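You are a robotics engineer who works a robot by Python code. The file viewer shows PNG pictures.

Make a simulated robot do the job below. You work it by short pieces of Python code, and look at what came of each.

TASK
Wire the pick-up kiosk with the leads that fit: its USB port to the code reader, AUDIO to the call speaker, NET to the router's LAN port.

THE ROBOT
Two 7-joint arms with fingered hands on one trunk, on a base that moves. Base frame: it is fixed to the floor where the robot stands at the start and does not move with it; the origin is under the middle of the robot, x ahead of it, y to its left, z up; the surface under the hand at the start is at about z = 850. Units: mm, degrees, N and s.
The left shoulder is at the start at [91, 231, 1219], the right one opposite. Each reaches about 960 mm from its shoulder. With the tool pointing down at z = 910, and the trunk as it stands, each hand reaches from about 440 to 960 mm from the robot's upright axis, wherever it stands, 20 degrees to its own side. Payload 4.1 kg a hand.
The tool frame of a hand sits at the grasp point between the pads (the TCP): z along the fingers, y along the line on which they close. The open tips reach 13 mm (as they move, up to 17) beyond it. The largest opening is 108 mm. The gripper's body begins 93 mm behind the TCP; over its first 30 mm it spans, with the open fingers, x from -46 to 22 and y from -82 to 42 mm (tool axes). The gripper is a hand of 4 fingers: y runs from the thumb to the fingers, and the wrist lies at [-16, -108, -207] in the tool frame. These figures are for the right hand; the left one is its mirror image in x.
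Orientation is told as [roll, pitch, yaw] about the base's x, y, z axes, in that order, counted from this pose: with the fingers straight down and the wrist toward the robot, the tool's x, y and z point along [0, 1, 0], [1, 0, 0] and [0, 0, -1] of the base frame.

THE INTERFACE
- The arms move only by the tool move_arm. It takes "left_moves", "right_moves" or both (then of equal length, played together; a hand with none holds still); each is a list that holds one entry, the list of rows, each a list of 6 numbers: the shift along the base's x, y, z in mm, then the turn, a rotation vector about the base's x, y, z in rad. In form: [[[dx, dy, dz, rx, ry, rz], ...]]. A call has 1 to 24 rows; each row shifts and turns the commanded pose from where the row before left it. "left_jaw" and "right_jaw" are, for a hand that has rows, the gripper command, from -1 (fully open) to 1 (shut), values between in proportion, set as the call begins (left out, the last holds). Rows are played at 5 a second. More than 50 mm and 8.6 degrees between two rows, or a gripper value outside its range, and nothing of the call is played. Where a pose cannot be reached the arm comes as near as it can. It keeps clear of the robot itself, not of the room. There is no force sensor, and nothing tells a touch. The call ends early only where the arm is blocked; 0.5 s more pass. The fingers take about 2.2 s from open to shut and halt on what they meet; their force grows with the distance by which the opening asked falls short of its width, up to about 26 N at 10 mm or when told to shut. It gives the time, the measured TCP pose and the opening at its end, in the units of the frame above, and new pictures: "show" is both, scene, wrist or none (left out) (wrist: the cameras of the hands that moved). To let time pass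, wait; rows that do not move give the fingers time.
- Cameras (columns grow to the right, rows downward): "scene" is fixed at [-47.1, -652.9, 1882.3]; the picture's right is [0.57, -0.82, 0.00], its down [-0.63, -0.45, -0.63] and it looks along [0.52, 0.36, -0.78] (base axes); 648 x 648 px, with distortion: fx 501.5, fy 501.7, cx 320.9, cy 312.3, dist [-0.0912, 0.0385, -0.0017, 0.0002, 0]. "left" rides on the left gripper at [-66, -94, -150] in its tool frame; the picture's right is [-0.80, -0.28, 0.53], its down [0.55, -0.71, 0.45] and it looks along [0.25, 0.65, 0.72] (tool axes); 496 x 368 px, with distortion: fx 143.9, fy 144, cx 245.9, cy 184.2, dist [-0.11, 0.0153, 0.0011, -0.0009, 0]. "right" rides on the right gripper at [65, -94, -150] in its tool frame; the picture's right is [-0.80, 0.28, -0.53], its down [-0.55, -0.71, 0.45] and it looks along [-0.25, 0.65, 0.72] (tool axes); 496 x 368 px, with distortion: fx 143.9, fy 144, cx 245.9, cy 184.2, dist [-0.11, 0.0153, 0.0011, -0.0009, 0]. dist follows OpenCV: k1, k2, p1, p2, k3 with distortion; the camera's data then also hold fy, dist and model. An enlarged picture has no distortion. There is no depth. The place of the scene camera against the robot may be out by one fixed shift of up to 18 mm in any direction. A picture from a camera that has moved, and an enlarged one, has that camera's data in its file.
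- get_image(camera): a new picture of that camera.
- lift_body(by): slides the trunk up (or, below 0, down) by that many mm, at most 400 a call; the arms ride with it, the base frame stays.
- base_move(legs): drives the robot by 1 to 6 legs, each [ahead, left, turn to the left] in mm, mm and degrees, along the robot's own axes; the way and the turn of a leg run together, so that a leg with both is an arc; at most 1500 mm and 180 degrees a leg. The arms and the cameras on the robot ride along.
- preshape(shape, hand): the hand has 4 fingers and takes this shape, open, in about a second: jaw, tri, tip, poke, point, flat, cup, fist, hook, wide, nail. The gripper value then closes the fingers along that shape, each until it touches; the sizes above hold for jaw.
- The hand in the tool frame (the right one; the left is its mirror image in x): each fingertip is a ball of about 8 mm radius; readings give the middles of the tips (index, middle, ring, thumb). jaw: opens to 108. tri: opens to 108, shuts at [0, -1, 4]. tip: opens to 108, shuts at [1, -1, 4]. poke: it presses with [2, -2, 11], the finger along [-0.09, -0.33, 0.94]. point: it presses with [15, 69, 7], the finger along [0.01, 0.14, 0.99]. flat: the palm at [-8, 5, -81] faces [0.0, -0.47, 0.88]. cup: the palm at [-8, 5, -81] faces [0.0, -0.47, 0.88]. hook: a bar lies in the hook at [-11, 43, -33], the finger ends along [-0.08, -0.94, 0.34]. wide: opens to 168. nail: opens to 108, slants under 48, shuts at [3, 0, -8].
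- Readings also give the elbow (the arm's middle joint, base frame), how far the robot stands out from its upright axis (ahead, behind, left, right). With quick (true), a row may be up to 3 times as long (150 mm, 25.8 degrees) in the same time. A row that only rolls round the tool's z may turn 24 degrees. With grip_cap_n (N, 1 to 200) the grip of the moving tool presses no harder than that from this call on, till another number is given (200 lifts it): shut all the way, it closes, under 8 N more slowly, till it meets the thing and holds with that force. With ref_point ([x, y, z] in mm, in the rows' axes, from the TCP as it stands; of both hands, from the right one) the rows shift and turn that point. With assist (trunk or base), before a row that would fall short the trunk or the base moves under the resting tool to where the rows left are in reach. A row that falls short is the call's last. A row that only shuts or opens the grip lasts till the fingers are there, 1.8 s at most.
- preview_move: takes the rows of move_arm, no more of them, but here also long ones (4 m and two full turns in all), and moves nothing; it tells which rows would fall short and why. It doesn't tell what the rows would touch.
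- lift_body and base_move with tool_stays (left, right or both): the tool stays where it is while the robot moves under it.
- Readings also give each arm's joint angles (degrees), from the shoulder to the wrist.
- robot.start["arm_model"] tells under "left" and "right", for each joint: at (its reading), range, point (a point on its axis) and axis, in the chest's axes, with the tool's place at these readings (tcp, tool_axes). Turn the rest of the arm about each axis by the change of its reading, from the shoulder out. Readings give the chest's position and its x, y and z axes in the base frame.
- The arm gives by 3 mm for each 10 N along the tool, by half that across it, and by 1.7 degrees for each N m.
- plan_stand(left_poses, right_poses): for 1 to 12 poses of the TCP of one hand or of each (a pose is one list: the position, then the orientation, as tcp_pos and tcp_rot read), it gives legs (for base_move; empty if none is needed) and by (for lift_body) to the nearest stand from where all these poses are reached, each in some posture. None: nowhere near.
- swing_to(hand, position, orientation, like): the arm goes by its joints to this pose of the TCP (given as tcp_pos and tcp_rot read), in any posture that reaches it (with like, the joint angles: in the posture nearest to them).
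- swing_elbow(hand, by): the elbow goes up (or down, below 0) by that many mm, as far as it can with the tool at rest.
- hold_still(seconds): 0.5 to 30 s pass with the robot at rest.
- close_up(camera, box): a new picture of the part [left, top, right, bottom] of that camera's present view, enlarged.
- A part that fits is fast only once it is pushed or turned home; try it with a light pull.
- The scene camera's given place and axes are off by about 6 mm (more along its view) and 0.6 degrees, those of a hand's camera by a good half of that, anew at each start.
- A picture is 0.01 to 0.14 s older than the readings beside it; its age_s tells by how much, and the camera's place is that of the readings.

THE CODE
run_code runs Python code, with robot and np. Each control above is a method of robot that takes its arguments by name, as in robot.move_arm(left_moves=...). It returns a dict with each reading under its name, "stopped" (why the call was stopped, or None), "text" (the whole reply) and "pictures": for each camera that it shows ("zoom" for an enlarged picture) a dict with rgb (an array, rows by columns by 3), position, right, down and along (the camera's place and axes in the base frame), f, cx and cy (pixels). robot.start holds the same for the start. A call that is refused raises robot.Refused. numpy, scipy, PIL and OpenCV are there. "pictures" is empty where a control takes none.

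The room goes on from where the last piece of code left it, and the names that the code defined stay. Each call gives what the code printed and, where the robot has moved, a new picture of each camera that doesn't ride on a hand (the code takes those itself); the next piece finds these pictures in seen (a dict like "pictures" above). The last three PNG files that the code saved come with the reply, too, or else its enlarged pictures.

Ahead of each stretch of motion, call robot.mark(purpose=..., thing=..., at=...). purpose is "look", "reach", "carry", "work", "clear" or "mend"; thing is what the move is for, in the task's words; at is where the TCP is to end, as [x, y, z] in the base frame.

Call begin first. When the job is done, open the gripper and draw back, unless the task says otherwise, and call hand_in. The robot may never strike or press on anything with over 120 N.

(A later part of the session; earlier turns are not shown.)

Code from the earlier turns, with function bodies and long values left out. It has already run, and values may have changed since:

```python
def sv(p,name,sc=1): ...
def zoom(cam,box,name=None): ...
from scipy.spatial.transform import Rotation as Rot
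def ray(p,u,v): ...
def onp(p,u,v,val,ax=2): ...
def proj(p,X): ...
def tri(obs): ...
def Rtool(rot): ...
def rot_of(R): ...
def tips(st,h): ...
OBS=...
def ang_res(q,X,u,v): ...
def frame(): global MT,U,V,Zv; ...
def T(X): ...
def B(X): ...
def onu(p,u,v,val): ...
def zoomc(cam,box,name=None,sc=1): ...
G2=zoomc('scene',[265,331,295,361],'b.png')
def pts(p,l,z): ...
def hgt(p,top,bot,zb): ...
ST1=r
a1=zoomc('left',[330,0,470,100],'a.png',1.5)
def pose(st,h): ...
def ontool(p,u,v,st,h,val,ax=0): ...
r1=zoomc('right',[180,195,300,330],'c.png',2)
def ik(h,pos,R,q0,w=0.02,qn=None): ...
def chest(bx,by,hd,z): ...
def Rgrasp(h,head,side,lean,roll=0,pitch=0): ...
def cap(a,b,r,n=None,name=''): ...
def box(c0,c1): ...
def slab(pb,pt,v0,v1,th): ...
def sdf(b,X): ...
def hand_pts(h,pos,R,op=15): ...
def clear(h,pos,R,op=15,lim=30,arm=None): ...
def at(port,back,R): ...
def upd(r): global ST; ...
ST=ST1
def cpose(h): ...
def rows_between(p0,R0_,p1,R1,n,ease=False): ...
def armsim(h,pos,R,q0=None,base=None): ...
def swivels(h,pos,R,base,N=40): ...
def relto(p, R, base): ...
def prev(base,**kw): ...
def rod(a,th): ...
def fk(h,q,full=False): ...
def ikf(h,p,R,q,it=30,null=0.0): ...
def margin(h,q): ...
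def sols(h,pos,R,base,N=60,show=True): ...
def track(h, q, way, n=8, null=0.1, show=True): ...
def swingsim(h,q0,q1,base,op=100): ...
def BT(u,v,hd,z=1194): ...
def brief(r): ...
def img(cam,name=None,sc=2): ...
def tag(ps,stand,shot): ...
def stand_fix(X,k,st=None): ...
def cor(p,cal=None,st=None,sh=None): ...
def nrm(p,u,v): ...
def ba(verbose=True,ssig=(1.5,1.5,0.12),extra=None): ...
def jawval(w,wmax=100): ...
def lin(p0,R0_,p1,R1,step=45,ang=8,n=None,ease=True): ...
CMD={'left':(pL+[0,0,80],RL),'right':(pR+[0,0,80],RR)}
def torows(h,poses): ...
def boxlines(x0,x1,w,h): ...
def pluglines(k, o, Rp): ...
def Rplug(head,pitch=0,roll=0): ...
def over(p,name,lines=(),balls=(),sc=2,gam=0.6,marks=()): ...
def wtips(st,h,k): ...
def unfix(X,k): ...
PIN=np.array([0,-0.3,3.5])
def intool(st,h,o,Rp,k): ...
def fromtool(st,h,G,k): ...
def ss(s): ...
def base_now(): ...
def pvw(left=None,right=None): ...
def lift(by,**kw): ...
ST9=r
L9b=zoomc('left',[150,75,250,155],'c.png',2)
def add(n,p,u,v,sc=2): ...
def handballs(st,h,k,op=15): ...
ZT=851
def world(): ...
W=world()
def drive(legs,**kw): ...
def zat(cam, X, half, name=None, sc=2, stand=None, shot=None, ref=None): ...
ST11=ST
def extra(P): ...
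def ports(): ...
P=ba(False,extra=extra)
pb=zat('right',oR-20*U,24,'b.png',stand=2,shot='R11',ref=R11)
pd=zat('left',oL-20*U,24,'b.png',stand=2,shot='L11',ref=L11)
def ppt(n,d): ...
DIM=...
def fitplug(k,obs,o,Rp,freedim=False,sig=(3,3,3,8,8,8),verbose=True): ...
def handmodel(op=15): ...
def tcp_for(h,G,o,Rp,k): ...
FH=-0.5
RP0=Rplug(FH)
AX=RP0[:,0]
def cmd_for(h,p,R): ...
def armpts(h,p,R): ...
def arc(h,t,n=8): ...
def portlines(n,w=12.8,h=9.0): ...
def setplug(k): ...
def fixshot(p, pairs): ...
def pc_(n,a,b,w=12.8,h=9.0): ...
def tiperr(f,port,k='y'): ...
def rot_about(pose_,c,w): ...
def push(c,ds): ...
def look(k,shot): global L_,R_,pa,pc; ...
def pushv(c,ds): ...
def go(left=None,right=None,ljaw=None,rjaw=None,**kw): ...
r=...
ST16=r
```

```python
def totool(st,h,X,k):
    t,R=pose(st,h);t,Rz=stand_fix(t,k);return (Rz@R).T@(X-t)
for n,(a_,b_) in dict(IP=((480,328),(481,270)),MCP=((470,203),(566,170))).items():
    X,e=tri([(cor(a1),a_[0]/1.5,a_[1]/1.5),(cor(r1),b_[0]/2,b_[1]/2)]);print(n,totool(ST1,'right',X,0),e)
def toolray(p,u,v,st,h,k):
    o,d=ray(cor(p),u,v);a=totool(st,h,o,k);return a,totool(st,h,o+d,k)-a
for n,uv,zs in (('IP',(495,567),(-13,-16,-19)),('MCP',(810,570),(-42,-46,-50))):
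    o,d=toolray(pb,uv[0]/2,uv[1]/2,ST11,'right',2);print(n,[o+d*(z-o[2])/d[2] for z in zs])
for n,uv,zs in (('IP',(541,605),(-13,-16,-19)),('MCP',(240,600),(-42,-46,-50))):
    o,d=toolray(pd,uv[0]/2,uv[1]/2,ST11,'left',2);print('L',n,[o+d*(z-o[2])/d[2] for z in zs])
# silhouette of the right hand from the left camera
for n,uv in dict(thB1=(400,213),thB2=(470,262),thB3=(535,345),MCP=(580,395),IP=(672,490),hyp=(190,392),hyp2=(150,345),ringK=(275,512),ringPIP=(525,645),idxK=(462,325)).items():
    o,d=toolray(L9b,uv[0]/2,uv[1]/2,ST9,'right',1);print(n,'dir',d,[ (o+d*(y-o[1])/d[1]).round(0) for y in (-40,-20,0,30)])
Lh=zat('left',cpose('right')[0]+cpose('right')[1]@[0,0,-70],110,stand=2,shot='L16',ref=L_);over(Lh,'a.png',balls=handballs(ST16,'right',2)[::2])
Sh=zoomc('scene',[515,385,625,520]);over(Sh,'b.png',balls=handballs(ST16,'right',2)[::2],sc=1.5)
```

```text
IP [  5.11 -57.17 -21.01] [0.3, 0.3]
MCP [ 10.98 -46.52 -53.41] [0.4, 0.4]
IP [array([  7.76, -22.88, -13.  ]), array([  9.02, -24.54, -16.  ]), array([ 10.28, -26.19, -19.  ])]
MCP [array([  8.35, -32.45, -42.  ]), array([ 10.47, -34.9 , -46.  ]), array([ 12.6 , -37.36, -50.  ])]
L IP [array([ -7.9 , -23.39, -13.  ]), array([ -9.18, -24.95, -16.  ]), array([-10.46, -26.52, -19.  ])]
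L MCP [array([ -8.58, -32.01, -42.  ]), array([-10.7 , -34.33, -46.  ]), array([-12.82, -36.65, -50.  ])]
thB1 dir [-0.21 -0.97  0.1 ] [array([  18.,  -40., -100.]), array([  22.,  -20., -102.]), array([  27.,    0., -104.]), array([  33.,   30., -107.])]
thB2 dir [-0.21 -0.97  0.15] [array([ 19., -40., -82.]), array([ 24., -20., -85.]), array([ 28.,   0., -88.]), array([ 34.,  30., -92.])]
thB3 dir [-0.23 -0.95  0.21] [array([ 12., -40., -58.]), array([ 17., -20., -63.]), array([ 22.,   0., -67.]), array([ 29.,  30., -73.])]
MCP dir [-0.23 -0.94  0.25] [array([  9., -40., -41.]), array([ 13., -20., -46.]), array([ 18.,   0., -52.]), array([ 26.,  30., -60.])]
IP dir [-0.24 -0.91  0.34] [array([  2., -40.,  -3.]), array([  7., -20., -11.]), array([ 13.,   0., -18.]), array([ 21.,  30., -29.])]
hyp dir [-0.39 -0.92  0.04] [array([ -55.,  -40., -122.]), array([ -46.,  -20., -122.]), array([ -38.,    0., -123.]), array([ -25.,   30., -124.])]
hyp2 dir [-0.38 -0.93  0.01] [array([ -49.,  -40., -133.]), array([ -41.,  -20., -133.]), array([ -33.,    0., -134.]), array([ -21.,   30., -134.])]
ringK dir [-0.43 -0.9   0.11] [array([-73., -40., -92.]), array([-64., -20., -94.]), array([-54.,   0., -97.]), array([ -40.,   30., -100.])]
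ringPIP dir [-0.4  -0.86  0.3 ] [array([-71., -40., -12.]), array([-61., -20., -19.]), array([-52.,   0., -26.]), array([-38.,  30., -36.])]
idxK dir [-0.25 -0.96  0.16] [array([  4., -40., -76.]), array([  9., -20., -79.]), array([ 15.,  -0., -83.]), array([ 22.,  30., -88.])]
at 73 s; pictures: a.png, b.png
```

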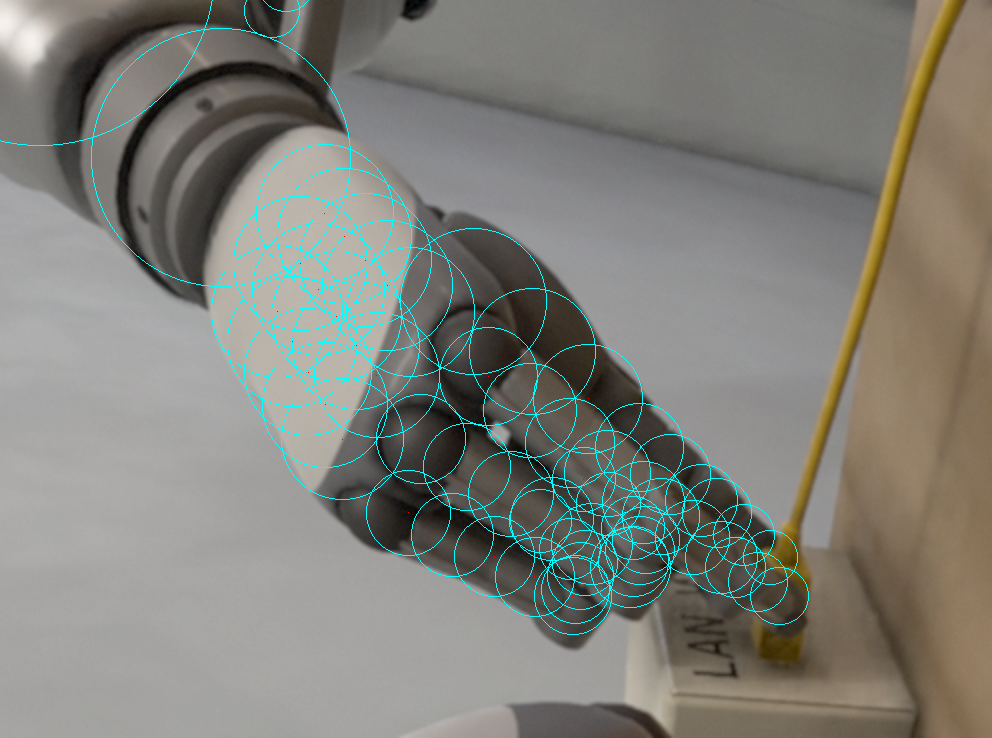

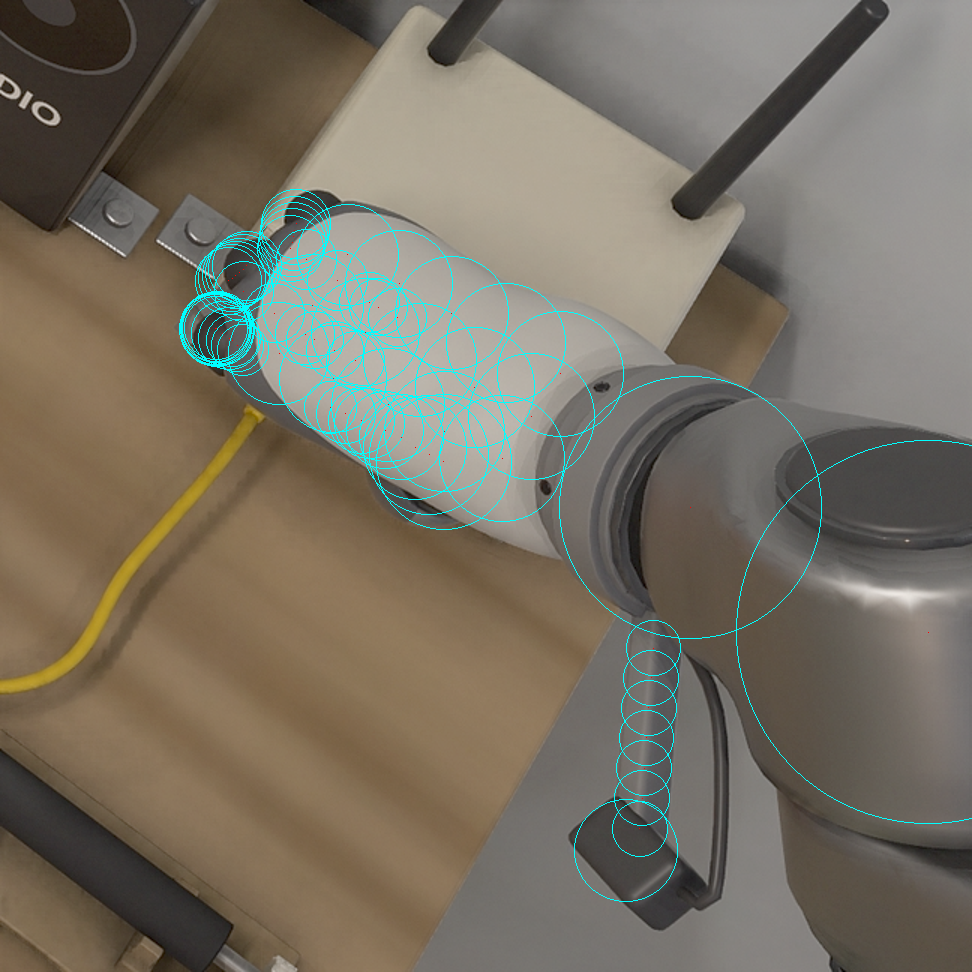

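```python
def handmodel(op=15):
    g=op/2+7
    H=cap((1,g,3.5),(2,g+6,-12),(8,9),name='idx')+cap((2,g+6,-12),(4,g+15,-36),9.5,name='idxP')+cap((4,g+15,-36),(10,36,-88),(9.5,11),name='idxK')
    H+=cap((-11,39,-88),(-10,36,-34),10,name='mid')+cap((-10,36,-34),(-10,8,-31),9,name='mid')+cap((-10,8,-31),(-10,-4,-51),8.5,name='mid')
    H+=cap((-30,35,-92),(-29,28,-40),10.5,name='ring')+cap((-29,28,-40),(-28,0,-40),9.5,name='ring')+cap((-28,0,-40),(-27,-8,-59),8.5,name='ring')
    H+=cap((0.5,-g,3),(0,-g-9,-16),(8,10),name='th')+cap((0,-g-9,-16),(0,-g-18,-48),(10,12.5),name='thP')+cap((0,-g-18,-60),(3,-30,-92),(14,19),name='thB')
    for x0,x1 in ((7,-2),(-10,-16),(-28,-28)): H+=cap((x0,28,-98),(x1,-34,-126),(14,17),name='palm')
    H+=cap((-32,-33,-119),(-29,-45,-128),19,name='hyp')
    H+=cap((-16,-60,-142),(-16,-70,-156),32,name='flange')+cap((-16,-92,-185),(-16,-112,-211),46,name='wrist')
    H+=cap((66,-96,-154),(68,-107,-164),13.5,name='cam')+cap((60,-100,-160),(20,-80,-160),7,name='camarm')
    return H
_HM={}
def hand_pts(h,pos,R,op=15):
    if op not in _HM: H=handmodel(op);_HM[op]=([n for n,c,r in H],np.array([c for n,c,r in H]),np.array([r for n,c,r in H]))
    N,C,rr=_HM[op];C=C*([-1,1,1] if h=='left' else 1);return N,T(pos+C@R.T),rr
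W.update(lid=slab((630,928),(657.5,1092),-402.5,-223.5,11.5),kiosk=box((724,-537,ZT),(843,-338,934)),reader=box((726,-297,ZT),(820,-220,935)),
  netplug=box((686,-508,883),(724,-491,896)),lanplug=box((683,-730,883),(721,-714,896)))
def poseA(h,port,back,a,g=22,dz=0,dv=0,roll=0,head=FH):
    R=Rgrasp(h,head,'A',-a,roll);pin=P[port]+RP0@[-back-g,dv,dz+2.5];return pin-R@PIN,R
for h,port in (('left','USB'),('right','RD')):
    for a in (3,6,9,12,15):
        print(h,a,'hi',clear(h,*poseA(h,port,14,a,dz=50),lim=12),'pre',clear(h,*poseA(h,port,13,a),lim=12),'home',clear(h,*poseA(h,port,0,a),lim=12))
bn=base_now()
print('insert');_=sols('left',*poseA('left','USB',0,8),bn,60)
Rg2=Rgrasp('left',-90,'A',-8);pg2=B([513.5,-100,862])
print('pick');_=sols('left',pg2,Rg2,bn,60)
```

```text
left 3 hi ['lid:palm=-16'] pre ['lid:hyp=-10'] home ['lid:hyp=1', 'kiosk:idxK=5']
left 6 hi ['lid:hyp=-12'] pre ['lid:hyp=-5'] home ['lid:hyp=8', 'kiosk:idxK=3', 'screen:cam=9']
left 9 hi ['lid:hyp=-7'] pre ['lid:hyp=1'] home ['kiosk:idxK=1', 'screen:cam=-1']
left 12 hi ['lid:hyp=-1'] pre ['lid:hyp=7', 'kiosk:idxK=10', 'screen:cam=3'] home ['kiosk:idxK=-2', 'screen:cam=-9']
left 15 hi ['lid:hyp=5', 'screen:cam=7'] pre ['kiosk:idxK=8', 'screen:cam=-6'] home ['kiosk:idxK=-4', 'screen:cam=-18']
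right 3 hi ['lid:hyp=-18'] pre ['lid:hyp=-9'] home ['lid:hyp=4', 'reader:idxK=5']
right 6 hi ['lid:hyp=-12'] pre ['lid:hyp=-3'] home ['lid:hyp=10', 'reader:idxK=2']
right 9 hi ['lid:hyp=-5'] pre ['lid:hyp=4'] home ['reader:idxK=0']
right 12 hi ['lid:hyp=1'] pre ['lid:hyp=10', 'reader:idxK=10'] home ['reader:idxK=-2']
right 15 hi ['lid:hyp=8'] pre ['reader:idxK=7'] home ['reader:idxK=-5']
insert
   left [  55.  -20.   34.   65.  -73. -107.   71.] [ 405. -537.  994.] m 3.0
   left [  74.   40.  -79.   89.   72. -115.  150.] [ 488. -232. 1161.] m 0.0
   left [ 106.   32. -130.   89.  106.  -77.  150.] [ 502. -335. 1328.] m 17.0
   left [  51.  -18.   31.   89.  104.  112. -131.] [ 398. -516.  972.] m 3.0
   left [  77.   39.  -76.   66. -116.  112.  -54.] [ 495. -246. 1176.] m 3.0
   left [ 102.   33. -129.   65.  -74.   82.  -51.] [ 507. -320. 1303.] m 18.0
   left [ 107.   28. -143.   66.  -61.   74.  -55.] [ 505. -356. 1327.] m 4.0
pick
   left [  18.    5.   41.  124.    9. -107.  -35.] [ 265. -326.  847.] m 8.0
   left [ -4.  34.  16. 127.  30. -89.   4.] [ 119. -146.  886.] m 17.0
   left [  34.   -4.   59.  122.   -5. -109.  -56.] [ 348. -393.  890.] m 6.0
   left [-16.  80.  -9. 127.  34. -53.  47.] [  90.    7. 1123.] m 17.0
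   left [-13.  92. -22. 126.  28. -43.  62.] [ 115.   15. 1195.] m 18.0
   left [ 40. 104. -88. 125.  10. -32.  88.] [ 166.    4. 1279.] m 19.0
   left [  53.  104. -102.  125.    7.  -31.   91.] [ 171.    2. 1286.] m 19.0
   left [  84.  103. -136.  123.    0.  -29.   99.] [ 187.   -4. 1303.] m 11.0
   left [-63. 127.   6. 115. -16. -22. 130.] [ 230.  -40. 1347.] m 3.0
   left [  13.   10.   57.  118. -160.  104.  134.] [ 226. -282.  841.] m 4.0
   left [ -12.   62.   16.  111. -127.   66. -172.] [  86.  -26. 1030.] m 0.0
   left [  58.  103.  -89.  114. -131.   30. -126.] [ 185.   -1. 1293.] m 30.0
   left [ 109.   96. -147.  115. -146.   25. -104.] [ 232.  -25. 1342.] m 0.0
   left [ -60.  132.   19.  113. -153.   21.  -84.] [ 262.  -65. 1368.] m 6.0
   left [ -58.  138.   14.  115. -164.   22.  -68.] [ 286.  -87. 1382.] m 0.0
at 73 s; pictures: none, as the robot has not moved
```

```python
from scipy.interpolate import PchipInterpolator,CubicSpline
from scipy.spatial.transform import RotationSpline,Slerp
def flow(way,n=None,step=42,ang=7.5,ease=True):
    # smooth path through poses; first is the present command
    Pp=np.array([w[0] for w in way]);Rs=Rot.from_matrix([w[1] for w in way])
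    d=[max(np.linalg.norm(Pp[i+1]-Pp[i])/step,np.degrees((Rs[i+1]*Rs[i].inv()).magnitude())/ang,0.3) for i in range(len(way)-1)]
    t=np.concatenate([[0],np.cumsum(d)]);n=n or int(np.ceil(t[-1]*1.25))
    s=np.linspace(0,1,n+1)[1:];s=(0.6*s+0.4*ss(s) if ease else s)*t[-1]
    f=PchipInterpolator(t,Pp);g=Slerp(t,Rs);return [(f(x),g(min(x,t[-1])).as_matrix()) for x in s]
def armcaps(h,q,base=None):
    cp,Rc=(np.array(ST['chest position']),np.array(ST['chest axes']).T) if base is None else chest(*base)
    t,Rt,Pj,Aj=fk(h,q,True);a5=Aj[4];w=Pj[5];off=(Pj[4]-w)-a5*((Pj[4]-w)@a5)
    A=cap(Pj[4],w+off,42,name='fore')+cap(Pj[3],Pj[4],(62,50),name='elbow')+cap(Pj[1],Pj[3],60,name='upper')
    return [a[0] for a in A],T(np.array([cp+Rc@a[1] for a in A])),np.array([a[2] for a in A])
def check(h,path,q=None,op=15,lim=25,base=None,every=1,other=None,skip=()):
    cp,Rc=(np.array(ST['chest position']),np.array(ST['chest axes']).T) if base is None else chest(*base)
    q=np.array(ST[h+'_joint angles']) if q is None else q
    for i,(p,R) in enumerate(path):
        q,e=ikf(h,Rc.T@(p-cp),Rc.T@R,q,it=20,null=0.1)
        if i%every and i!=len(path)-1: continue
        N,X,rr=hand_pts(h,p,R,op);N2,X2,r2=armcaps(h,q,base);N=N+N2;X=np.vstack([X,X2]);rr=np.concatenate([rr,r2]);out=[]
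        for k,b in W.items():
            if k in skip: continue
            d=sdf(b,X)-rr;j=d.argmin()
            if d[j]<lim: out.append(f'{k}:{N[j]}={d[j]:.0f}')
        if other is not None:
            No,Xo,ro=other;d=np.linalg.norm(X[:,None]-Xo[None],axis=2)-rr[:,None]-ro[None];j=np.unravel_index(d.argmin(),d.shape)
            if d[j]<80: out.append(f'other {N[j[0]]}/{No[j[1]]}={d[j]:.0f}')
        print(i,T(p).round(),'q',q.round(),'e',round(e,1),out)
    return q
def body(h,pose_,q=None,op=15,base=None):
    cp,Rc=(np.array(ST['chest position']),np.array(ST['chest axes']).T) if base is None else chest(*base)
    q,e=ikf(h,Rc.T@(pose_[0]-cp),Rc.T@pose_[1],np.array(ST[h+'_joint angles']) if q is None else q,it=40)
    N,X,rr=hand_pts(h,*pose_,op);N2,X2,r2=armcaps(h,q,base);return N+N2,np.vstack([X,X2]),np.concatenate([rr,r2])
Rg2=Rgrasp('left',-90.2,'A',-8);pg2=B([513.5,-99,890])
cl=CMD['left'];cr=CMD['right']
wl=[cl,(cl[0]+B([-22,0,34]),cl[1]),(B([610,-480,1020]),Rgrasp('left',12,'B',36)),(B([545,-300,1050]),Rgrasp('left',55,'B',18)),(B([516,-125,965]),Rgrasp('left',85,'B',9)),(pg2,Rg2)]
print(rot_of(Rg2),rot_of(Rgrasp('left',90,'B',8)))
PL=flow(wl,n=22)
Robs=Rgrasp('right',-42,'B',35);pobs=B([672,-625,935])
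wr=[cr,(cr[0]+B([-14,0,32]),cr[1]),(B([672,-690,950]),Rgrasp('right',-15,'B',31)),(pobs,Robs)]
PR=flow(wr,n=18)
check('left',PL,op=34,every=2);check('right',PR,op=34,every=3)
pvw(PL,PR)
```

```text
[ 8.   0.  -7.4] [ 8.   0.  -7.2]
0 [ 694. -499.  913.] q [ 72.  62. -99. 114.  10. -17.  21.] e 0.0 ['lid:flange=13', 'kiosk:th=19', 'netplug:idx=12']
2 [ 664. -497.  956.] q [ 77.  67. -99. 124.  16. -25.  22.] e 0.0 []
4 [ 622. -487. 1008.] q [  88.   72. -105.  135.   20.  -34.   31.] e 0.0 []
6 [ 598. -464. 1028.] q [ 104.   74. -121.  140.   16.  -36.   49.] e 0.0 []
8 [ 577. -419. 1040.] q [ 113.   79. -130.  144.   20.  -38.   57.] e 0.0 []
10 [ 558. -359. 1048.] q [ 119.   88. -136.  144.   29.  -40.   57.] e 29.3 []
12 [ 544. -297. 1050.] q [ 118.   99. -132.  144.   43.  -45.   51.] e 35.2 []
14 [ 532. -226. 1033.] q [ 109.  108. -126.  144.   45.  -46.   49.] e 15.1 []
16 [ 521. -160.  997.] q [  90.  113. -115.  141.   41.  -41.   54.] e 0.0 []
18 [ 516. -121.  959.] q [  74.  113. -107.  136.   33.  -36.   66.] e 0.0 []
20 [ 514. -103.  912.] q [  61.  109. -103.  130.   20.  -32.   78.] e 0.0 []
21 [514. -99. 890.] q [  56.  107. -101.  128.   15.  -31.   84.] e 0.0 []
0 [ 694. -721.  909.] q [  84.   60. -112.  101.   -7.    5.   54.] e 0.0 ['router:th=17', 'lanplug:th=9']
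3 [ 682. -719.  935.] q [  90.   61. -116.  106.  -12.    1.   64.] e 0.0 []
6 [ 674. -702.  948.] q [  95.   58. -119.  116.   10.  -18.   51.] e 0.0 []
9 [ 671. -681.  950.] q [  87.   55. -106.  122.   22.  -40.   43.] e 0.0 []
12 [ 670. -658.  947.] q [ 82.  49. -98. 122.  24. -58.  46.] e 0.0 []
15 [ 671. -637.  941.] q [ 80.  42. -94. 120.  24. -70.  50.] e 0.0 ['spk:ring=22']
17 [ 672. -625.  935.] q [ 79.  38. -93. 118.  24. -75.  53.] e 0.0 ['spk:ring=20']
left_moves max step 39.8 6.8
right_moves max step 14.0 3.5
left hand would fall short: row 11, 12, 13, 14, 15 (row 11: joint 3, 4 at its end (1 is at the shoulder); short by 33.0 mm and 7.0 degrees; another posture of the arm reaches the last pose; with assist the robot looks for a place from which the rows are in reach)
at 73 s; pictures: scene
```

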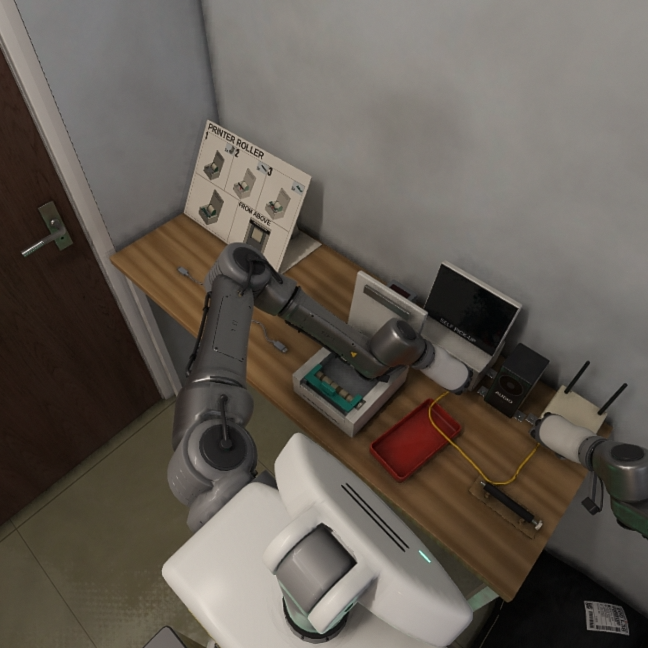

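```python
wl=[cl,(cl[0]+B([-24,0,32]),cl[1]),(B([612,-478,978]),Rgrasp('left',2,'B',30)),(B([585,-370,990]),Rgrasp('left',12,'B',14)),(B([570,-220,985]),Rgrasp('left',40,'B',8)),(B([525,-115,940]),Rgrasp('left',80,'B',8)),(pg2,Rg2)]
PL=flow(wl,n=24)
check('left',PL,op=34,every=2,lim=35)
pvw(PL,PR)
```

```text
0 [ 695. -499.  911.] q [ 72.  62. -99. 113.  10. -17.  21.] e 0.0 ['lid:flange=12', 'kiosk:th=19', 'netplug:idx=11']
2 [ 663. -497.  943.] q [  77.   66. -101.  122.   17.  -21.   20.] e 0.0 []
4 [ 618. -483.  974.] q [  87.   72. -106.  131.   30.  -23.   19.] e 0.0 []
6 [ 599. -441.  985.] q [  95.   78. -112.  134.   50.  -21.   10.] e 0.0 []
8 [ 585. -371.  990.] q [  97.   86. -108.  133.   88.  -25.  -17.] e 0.0 ['lid:ring=28']
10 [ 578. -304.  989.] q [  89.   94. -102.  133.   89.  -28.  -15.] e 0.0 ['lid:ring=29']
12 [ 572. -240.  986.] q [ 83. 101. -98. 131.  90. -29. -11.] e 0.0 ['roll:idx=35', 'lid:ring=30']
14 [ 565. -196.  982.] q [ 77. 105. -95. 131.  81. -28.   2.] e 0.0 []
16 [ 553. -163.  973.] q [ 70. 108. -94. 132.  65. -27.  21.] e 0.0 []
18 [ 539. -137.  960.] q [ 63. 110. -93. 132.  49. -26.  41.] e 0.0 []
20 [ 527. -118.  943.] q [ 57. 111. -92. 132.  35. -28.  59.] e 0.0 []
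22 [ 517. -104.  910.] q [ 51. 109. -92. 129.  21. -30.  76.] e 0.0 []
23 [514. -99. 890.] q [ 48. 107. -92. 128.  16. -32.  83.] e 0.0 ['table:idx=27']
left_moves max step 36.0 6.1
right_moves max step 14.0 3.5
every row is in reach
at 73 s; pictures: scene
```

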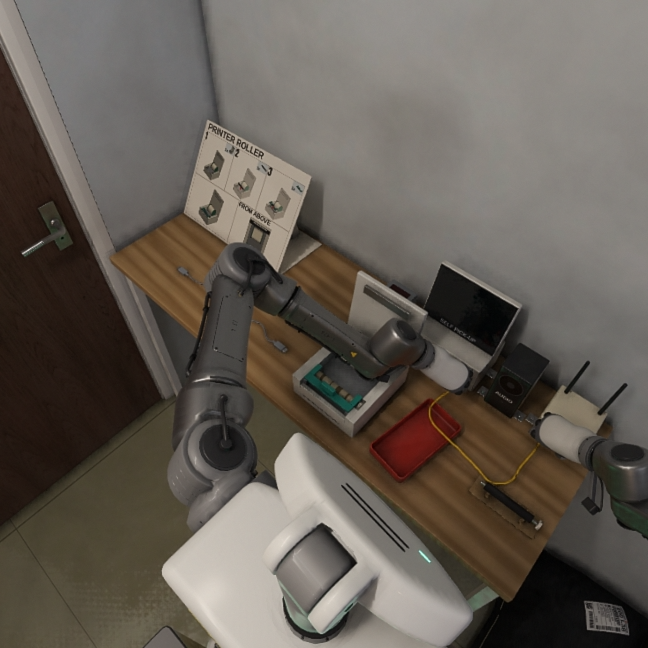

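```python
robot.mark(purpose='clear',thing='network lead',at=list(pobs))
j=jawval(32,108)
r=go(left=[CMD['left']],right=[CMD['right']],ljaw=j,rjaw=j)
if r['left_width']>24 and r['right_width']>24:
    robot.mark(purpose='reach',thing='near plug of the USB lead',at=list(pg2))
    r=go(left=PL,right=PR)
ST17=r
look(2,'17')
S17=zoomc('scene',[410,330,620,540],'a.png')
g17=zat('left',P['g2t'],45,'b.png',stand=2,shot='L17',ref=L_)
k17=zat('right',P['AUD']-20*U,130,'c.png',stand=2,shot='R17',ref=R_)
```

```text
err left [-0.41 -0.7  -1.02] [-0.14 -0.11  0.09]
 err right [-0.7  -0.43  1.01] [-0.19  0.   -0.01]
t=74.3 stopped=None base=[-35.5, -609.2, -7.7] chestz=1198.8
 left: T=[ 705.   -498.97  894.  ] rot=[41.8, -1.2, -99.0] w=34.8 tip q=[70.2, 61.2, -97.8, 111.1, 7.6, -16.1, 21.9] el=[ 414. -112. 1186.] tips=[0.2, 24.4, 3.4],[2.6, -24.4, 3.1]
 right: T=[ 698.12 -721.39  897.9 ] rot=[-28.8, -5.4, 85.6] w=33.9 tip q=[83.0, 59.1, -111.6, 101.1, -5.4, 4.6, 51.8] el=[  432. -1082.  1236.] tips=[0.5, 24.9, 3.9],[-1.9, -23.9, 3.4]
 >> ["left joints allow a turn about the tool's z of: [50.0, -150.0]", "right joints allow a turn about the tool's z of: [180.0, -270.0]"]
 err left [-4.01 -2.95  1.3 ] [-0.09  0.11 -0.2 ]
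 err right [ 0.26 -0.98  1.3 ] [-0.04  0.36  0.1 ]
t=80.6 stopped=None base=[-35.5, -609.1, -7.7] chestz=1199.7
 left: T=[ 509.49 -101.95  891.3 ] rot=[7.9, 0.1, -7.6] w=33.9 tip q=[83.6, 108.0, -130.7, 128.0, 10.7, -30.6, 86.6] el=[ 156.   -1. 1309.] tips=[0.2, 24.4, 3.4],[2.6, -24.4, 3.1]
 right: T=[ 672.26 -625.98  936.3 ] rot=[-34.8, 0.3, 40.9] w=33.9 tip q=[106.7, 33.6, -124.7, 118.2, 25.3, -58.1, 82.2] el=[ 496. -896. 1334.] tips=[-0.5, 24.5, 4.1],[-1.9, -23.9, 3.4]
 >> ["left joints allow a turn about the tool's z of: [20.0, -110.0]", "right joints allow a turn about the tool's z of: [100.0, -50.0]"]
at 81 s; pictures: scene, a.png, b.png, c.png
```

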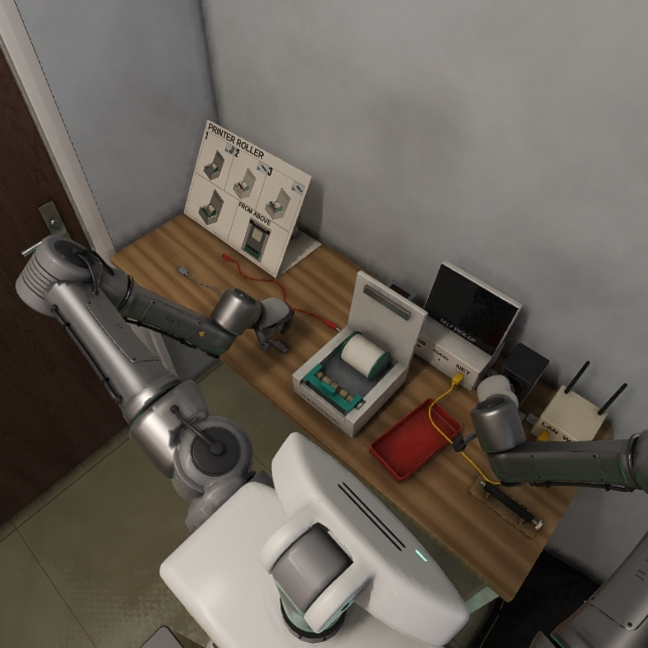

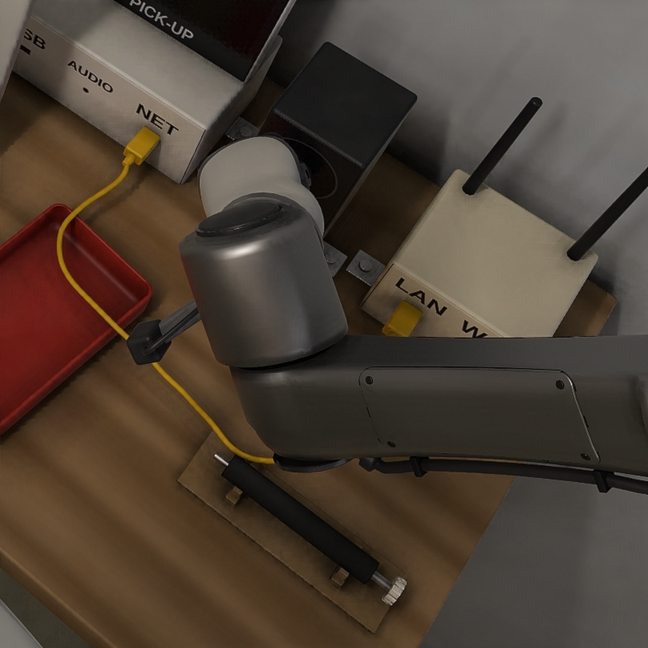

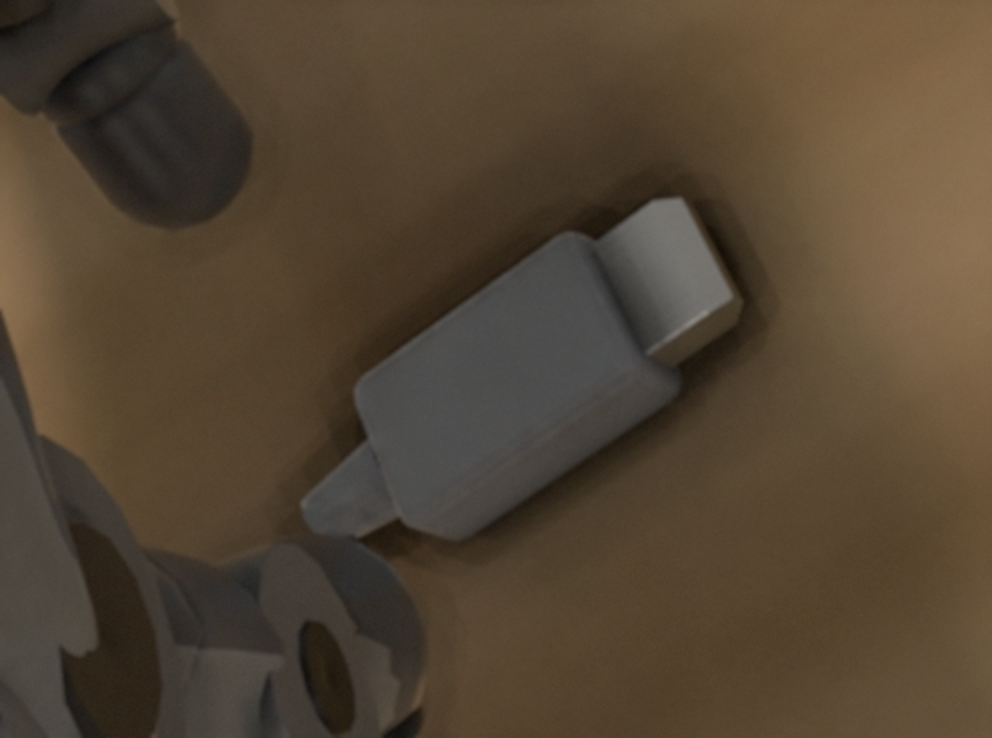

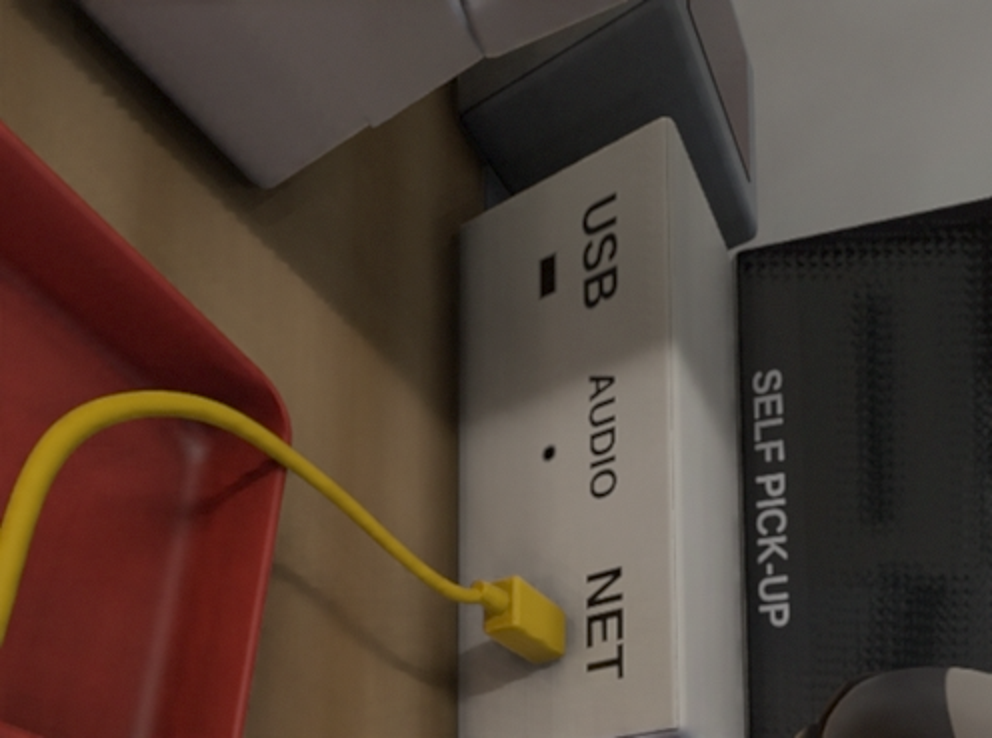

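```python
add('USB',k17,547,276);add('AUD',k17,548,453);add('g2t',g17,494,379)
P=ba(False,extra=extra);ports();print(T(P['g2t']),tri([(cor(p),u,v) for p,u,v in OBS['g2t']])[1])
Rp=Rplug(-90.2);o=P['g2t']+Rp@[13.7,0,-4.7]
og=[(g17,'f+t',572,235),(g17,'f-t',636,368),(g17,'f-b',679,385),(g17,'r+t',358,388),(g17,'r-t',405,522),(g17,'r-b',458,538),(g17,'c+t',662,199),(g17,'c-t',718,307),
 (G2,'r-t',233,294),(G2,'r+t',292,248),(G2,'f+t',402,329),(G2,'f-t',341,379),(G2,'f-b',343,406),(G2,'r-b',236,325),(G2,'c+t',429,366),(G2,'c-t',384,409)]
fg=fitplug('g',og,o,Rp,True,sig=(3,3,3,1,1,5));DIM['g']=fg[2];setplug('g')
print([T(onu(cor(k17),u/2,v/2,T(P['USB'])[0]))[1:] for u,v in ((540,259),(555,253),(555,293),(539,299))])
print('kiosk top',T(onu(cor(k17),669/2,400/2,T(P['USB'])[0])),'printer corner',T(onp(cor(k17),265/2,189/2,ZT)))
over(g17,'a.png',pluglines('g',*fg[:2]),[(x,8) for x in wtips(ST17,'left',2)[[0,3]]])
```

```text
{'scene': array([ 8.32,  8.5 , -4.95,  0.13,  0.63,  0.09]), 'left': array([ 0.81, -1.8 , -4.65, -0.11, -0.03, -0.26]), 'right': array([-1.66,  3.69,  0.23,  0.13, -0.13, -0.09])} {0: array([0., 0., 0.]), 1: array([ 1.73, -0.73, -0.01]), 2: array([ 0.39, -0.31, -0.11])} cost 70.61498392296477 n 159
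RD [ 727.17 -258.53  889.77] [0.2, 0.2]
USB [ 724.4  -376.62  889.8 ] [0.4, 0.2, 0.2]
AUD [ 724.21 -438.    889.84] [0.2, 0.5, 0.1, 0.7, 0.4, 0.3]
NET [ 724.01 -499.48  889.77] [0.3, 0.6, 0.3, 0.3, 0.8, 0.3]
spk [ 722.48 -608.28  889.75] [0.4, 0.7, 0.4, 0.3]
LAN [ 721.52 -722.44  889.77] [0.1, 0.6, 0.9, 0.5, 0.3, 0.3, 0.8]
WAN [ 721.16 -774.89  889.78] [0.2, 0.4, 0.5, 0.4, 0.4]
[ 513.45 -108.2   859.07] [0.6, 0.1, 1.3, 0.8]
plug at [ 514.64 -120.65  852.75] roll,pitch(up),head [ -0.07   0.07 -90.26] delta [-1.26  1.23 -1.62 -0.07 -0.07 -0.06] dims [27.41 15.29  8.93  8.21 11.78  4.48 10.  ] 
 res [0.2 0.1 0.4 0.2 0.5 0.2 0.1 0.1 0.1 0.7 0.4 0.1 0.2 0.7 0.4 0.3]
[array([-369.45,  887.79]), array([-369.9 ,  893.63]), array([-383.86,  893.44]), array([-383.4 ,  887.23])]
kiosk top [ 724.4  -434.77  932.99] printer corner [ 645.85 -398.38  851.  ]
at 81 s; pictures: a.png
```

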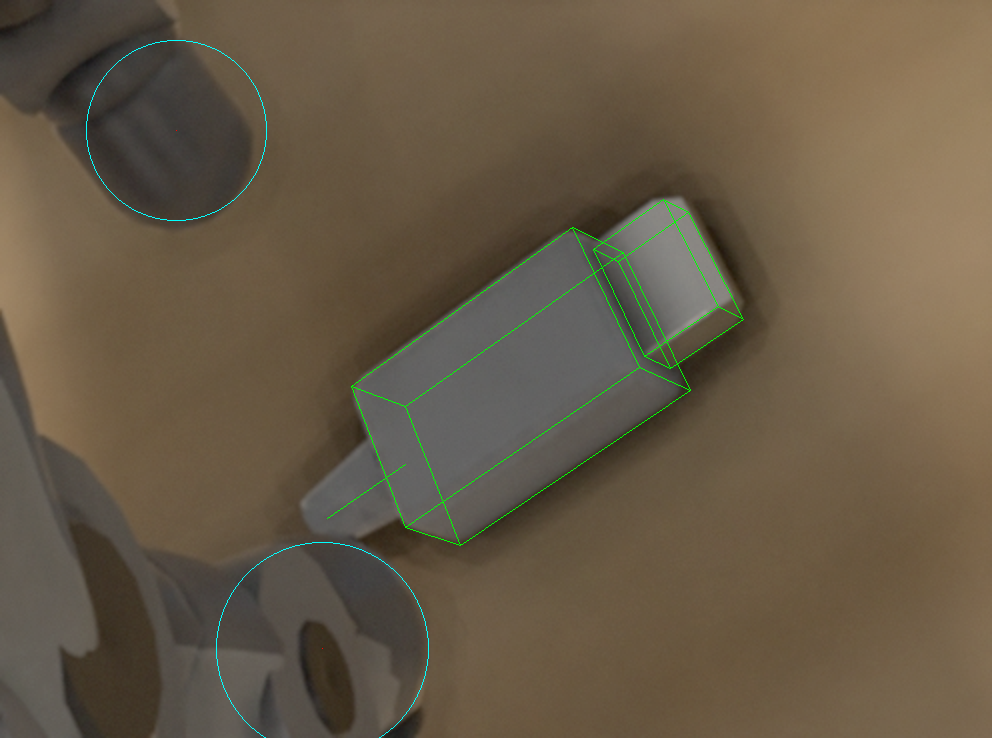

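```python
tg=unfix(B([513.9,-99.5,856.8]),2)-Rg2@PIN
t=cmd_for('left',tg,Rg2)
r=go(left=flow([CMD['left'],(t[0]+[0,0,14],t[1]),t],n=6)+[t],ljaw=jawval(27,108))
ST18=r
print(T(wtips(r,'left',2)[[0,3]]))
L_=img('left');tag([L_],2,'L18')
g18=zat('left',P['g2t'],40,stand=2,shot='L18',ref=L_)
over(g18,'a.png',pluglines('g',*fg[:2]),[(x,8) for x in wtips(r,'left',2)[[0,3]]])
s18=zoomc('scene',[255,322,305,372]);over(s18,'b.png',pluglines('g',*fg[:2]),[(x,8) for x in wtips(r,'left',2)[[0,3]]],sc=1.2)
```

```text
err left [-1.24 -0.76  3.83] [ 0.16 -0.32 -0.2 ]
t=82.5 stopped=None base=[-35.6, -609.1, -7.7] chestz=1197.9
 left: T=[515.58 -96.64 862.8 ] rot=[8.3, -0.4, -7.4] w=27.9 tip q=[73.0, 104.4, -123.7, 123.8, 2.7, -29.2, 95.0] el=[ 174.   -3. 1296.] tips=[0.3, 19.4, 4.6],[1.1, -21.9, 2.3]
 right: T=[ 672.05 -626.71  935.7 ] rot=[-34.8, 0.3, 40.9] w=33.9 tip q=[106.7, 33.6, -124.7, 118.3, 25.3, -58.1, 82.2] el=[ 496. -896. 1334.] tips=[-0.5, 24.5, 4.1],[-1.9, -23.9, 3.4]
 >> ["left joints allow a turn about the tool's z of: [30.0, -110.0]"]
[[536.4  -96.95 858.43]
 [495.09 -96.27 860.53]]
at 82 s; pictures: scene, a.png, b.png
```

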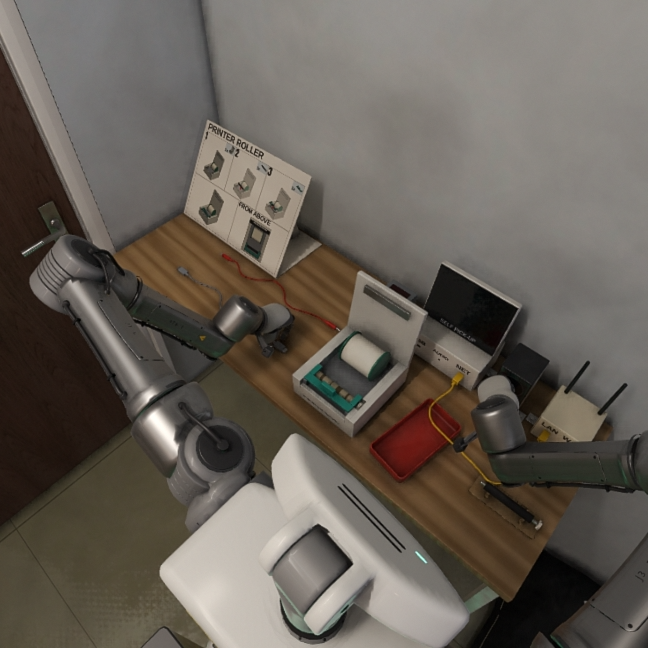

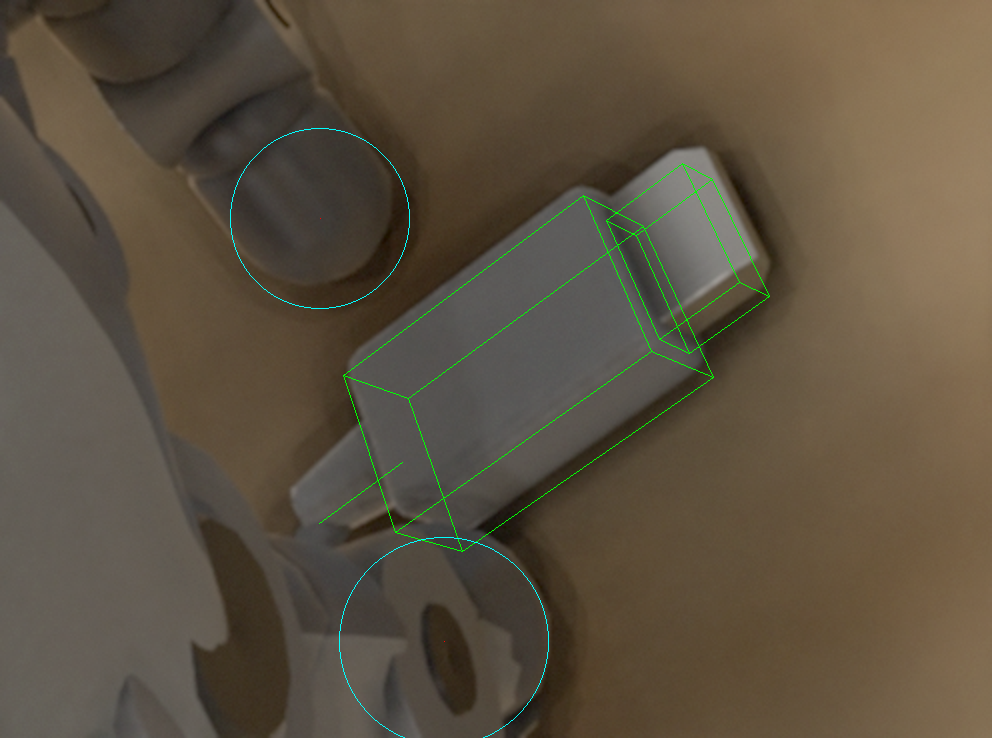

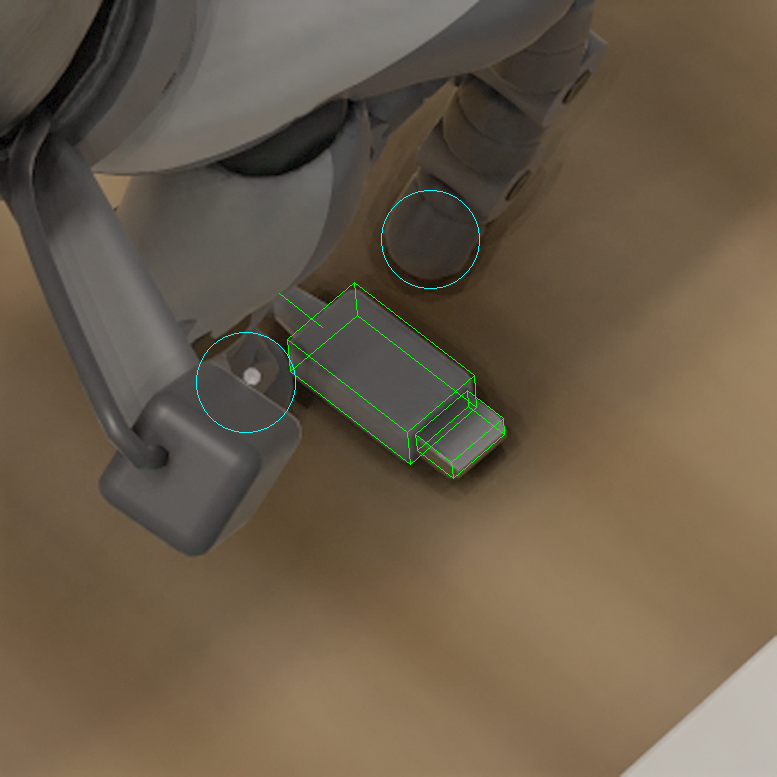

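```python
c=CMD['left'];c2=rot_about(c,c[0]+c[1]@PIN,-V*1.5)
r=go(left=[(c[0]+B([-0.6,-1.5,1.8]),c[1]),(c2[0]+B([-1.5,-3.6,1.8]),c2[1]),(c2[0]+B([-1.6,-3.6,0.3]),c2[1])])
print(T(wtips(r,'left',2)[[0,3]]))
r=go(left=[CMD['left']],ljaw=1)
ST19=r
print(T(wtips(r,'left',2)[[0,3]]))
L_=img('left');tag([L_],2,'L19')
g19=zat('left',P['g2t'],40,stand=2,shot='L19',ref=L_)
over(g19,'a.png',pluglines('g',*fg[:2]),[(x,8) for x in wtips(r,'left',2)[[0,3]]])
s19=zoomc('scene',[255,322,305,372]);over(s19,'b.png',pluglines('g',*fg[:2]),[(x,8) for x in wtips(r,'left',2)[[0,3]]],sc=1.2)
```

```text
err left [-0.5  -0.81  5.13] [ 0.1  -0.01 -0.4 ]
t=83.8 stopped=None base=[-35.5, -609.2, -7.7] chestz=1197.9
 left: T=[ 514.63 -100.29  864.4 ] rot=[8.2, -1.6, -7.6] w=26.8 tip q=[71.7, 104.5, -123.0, 123.9, -1.0, -29.4, 98.3] el=[ 174.   -0. 1296.] tips=[-0.2, 21.1, 4.2],[0.5, -19.1, 1.5]
 right: T=[ 672.1  -627.11  935.9 ] rot=[-34.8, 0.2, 40.9] w=33.9 tip q=[106.7, 33.7, -124.7, 118.3, 25.3, -58.1, 82.2] el=[ 496. -896. 1334.] tips=[-0.5, 24.5, 4.1],[-1.9, -23.9, 3.4]
 >> ["left joints allow a turn about the tool's z of: [360.0, -100.0]"]
[[ 537.22 -101.24  860.81]
 [ 496.96 -100.57  862.45]]
 err left [-1.42 -0.72  4.83] [ 0.04  0.3  -0.4 ]
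t=84.9 stopped=None base=[-35.6, -609.1, -7.7] chestz=1198.9
 left: T=[ 513.71 -100.21  864.1 ] rot=[8.1, -1.3, -7.6] w=11.9 tip q=[71.9, 104.6, -123.2, 124.0, -0.3, -29.4, 97.6] el=[ 174.   -0. 1296.] tips=[-1.3, 10.3, 4.2],[-0.2, -17.5, 2.5]
 right: T=[ 671.86 -626.84  935.8 ] rot=[-34.8, 0.2, 40.9] w=33.9 tip q=[106.7, 33.6, -124.7, 118.2, 25.4, -58.1, 82.1] el=[ 496. -896. 1334.] tips=[-0.5, 24.5, 4.1],[-1.9, -23.9, 3.4]
 >> ["left joints allow a turn about the tool's z of: [360.0, -100.0]"]
[[ 525.48 -102.15  859.99]
 [ 497.66 -101.05  861.2 ]]
at 85 s; pictures: scene, a.png, b.png
```

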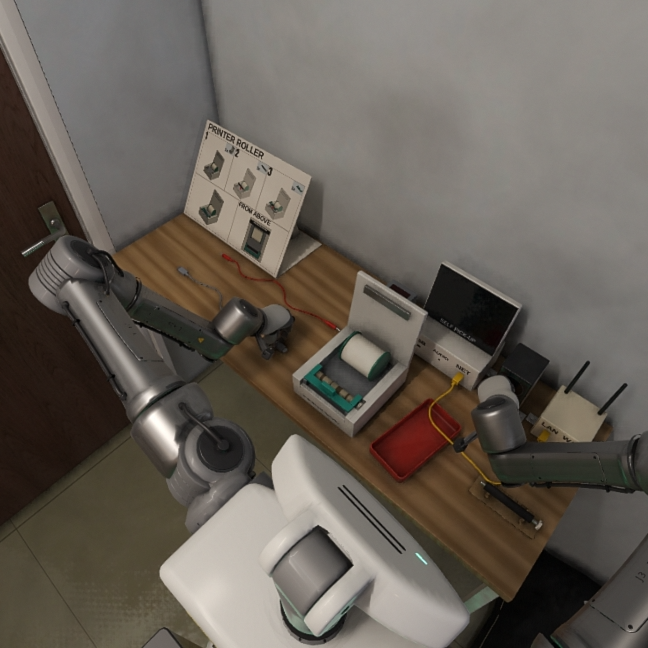

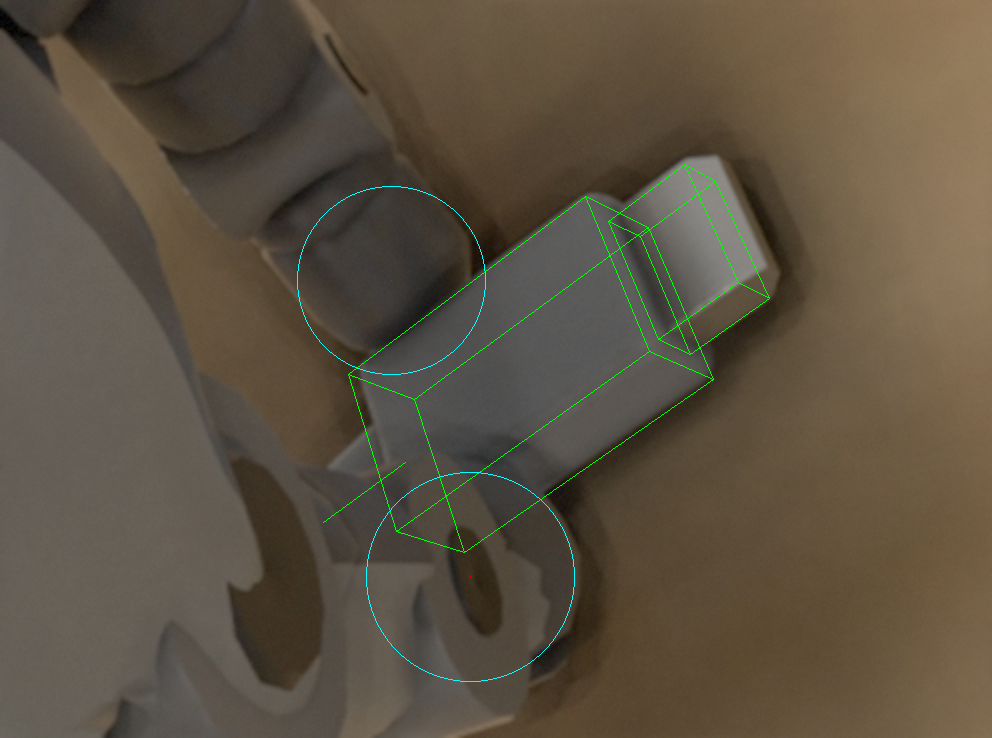

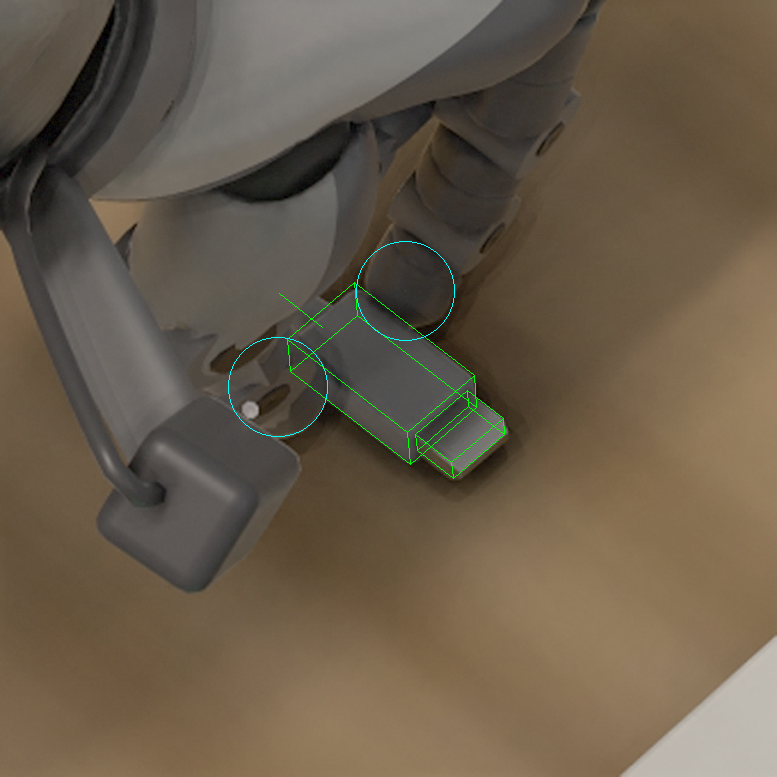

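```python
robot.mark(purpose='carry',thing='USB lead to the kiosk',at=list(poseA('left','USB',13,10)[0]))
c=CMD['left']
r=go(left=[(c[0]+B([0,0,d]),c[1]) for d in (3,7,14,24,34,40)],ljaw=1)
ST20=r
L_=img('left');tag([L_],2,'L20')
GU=intool(ST19,'left',fg[0]+B([-1,-1,2]),fg[1],2)
o,Rp=fromtool(r,'left',GU,2)
g20=zat('left',o-Rp@[12,0,0],36,stand=2,shot='L20',ref=L_)
over(g20,'a.png',balls=[(x,8) for x in wtips(r,'left',2)[[0,3]]])
s20=zat('scene',o-Rp@[12,0,0],40,'b.png',sc=1)
```

```text
err left [-1.12 -0.68  3.43] [ 0.   0.  -0.4]
t=86.4 stopped=None base=[-35.5, -609.2, -7.7] chestz=1197.9
 left: T=[ 514.01 -100.17  902.7 ] rot=[8.1, -1.6, -7.6] w=10.4 tip q=[75.9, 109.3, -121.3, 129.0, 11.1, -31.0, 86.0] el=[ 145.   -5. 1311.] tips=[-2.1, 11.1, 3.2],[-0.2, -16.6, 2.6]
 right: T=[ 672.15 -626.7   936.  ] rot=[-34.8, 0.3, 40.9] w=33.9 tip q=[106.7, 33.7, -124.7, 118.4, 25.3, -58.1, 82.2] el=[ 492. -897. 1335.] tips=[-0.5, 24.5, 4.1],[-1.9, -23.9, 3.4]
 >> ["left joints allow a turn about the tool's z of: [20.0, -110.0]"]
at 86 s; pictures: scene, a.png, b.png
```

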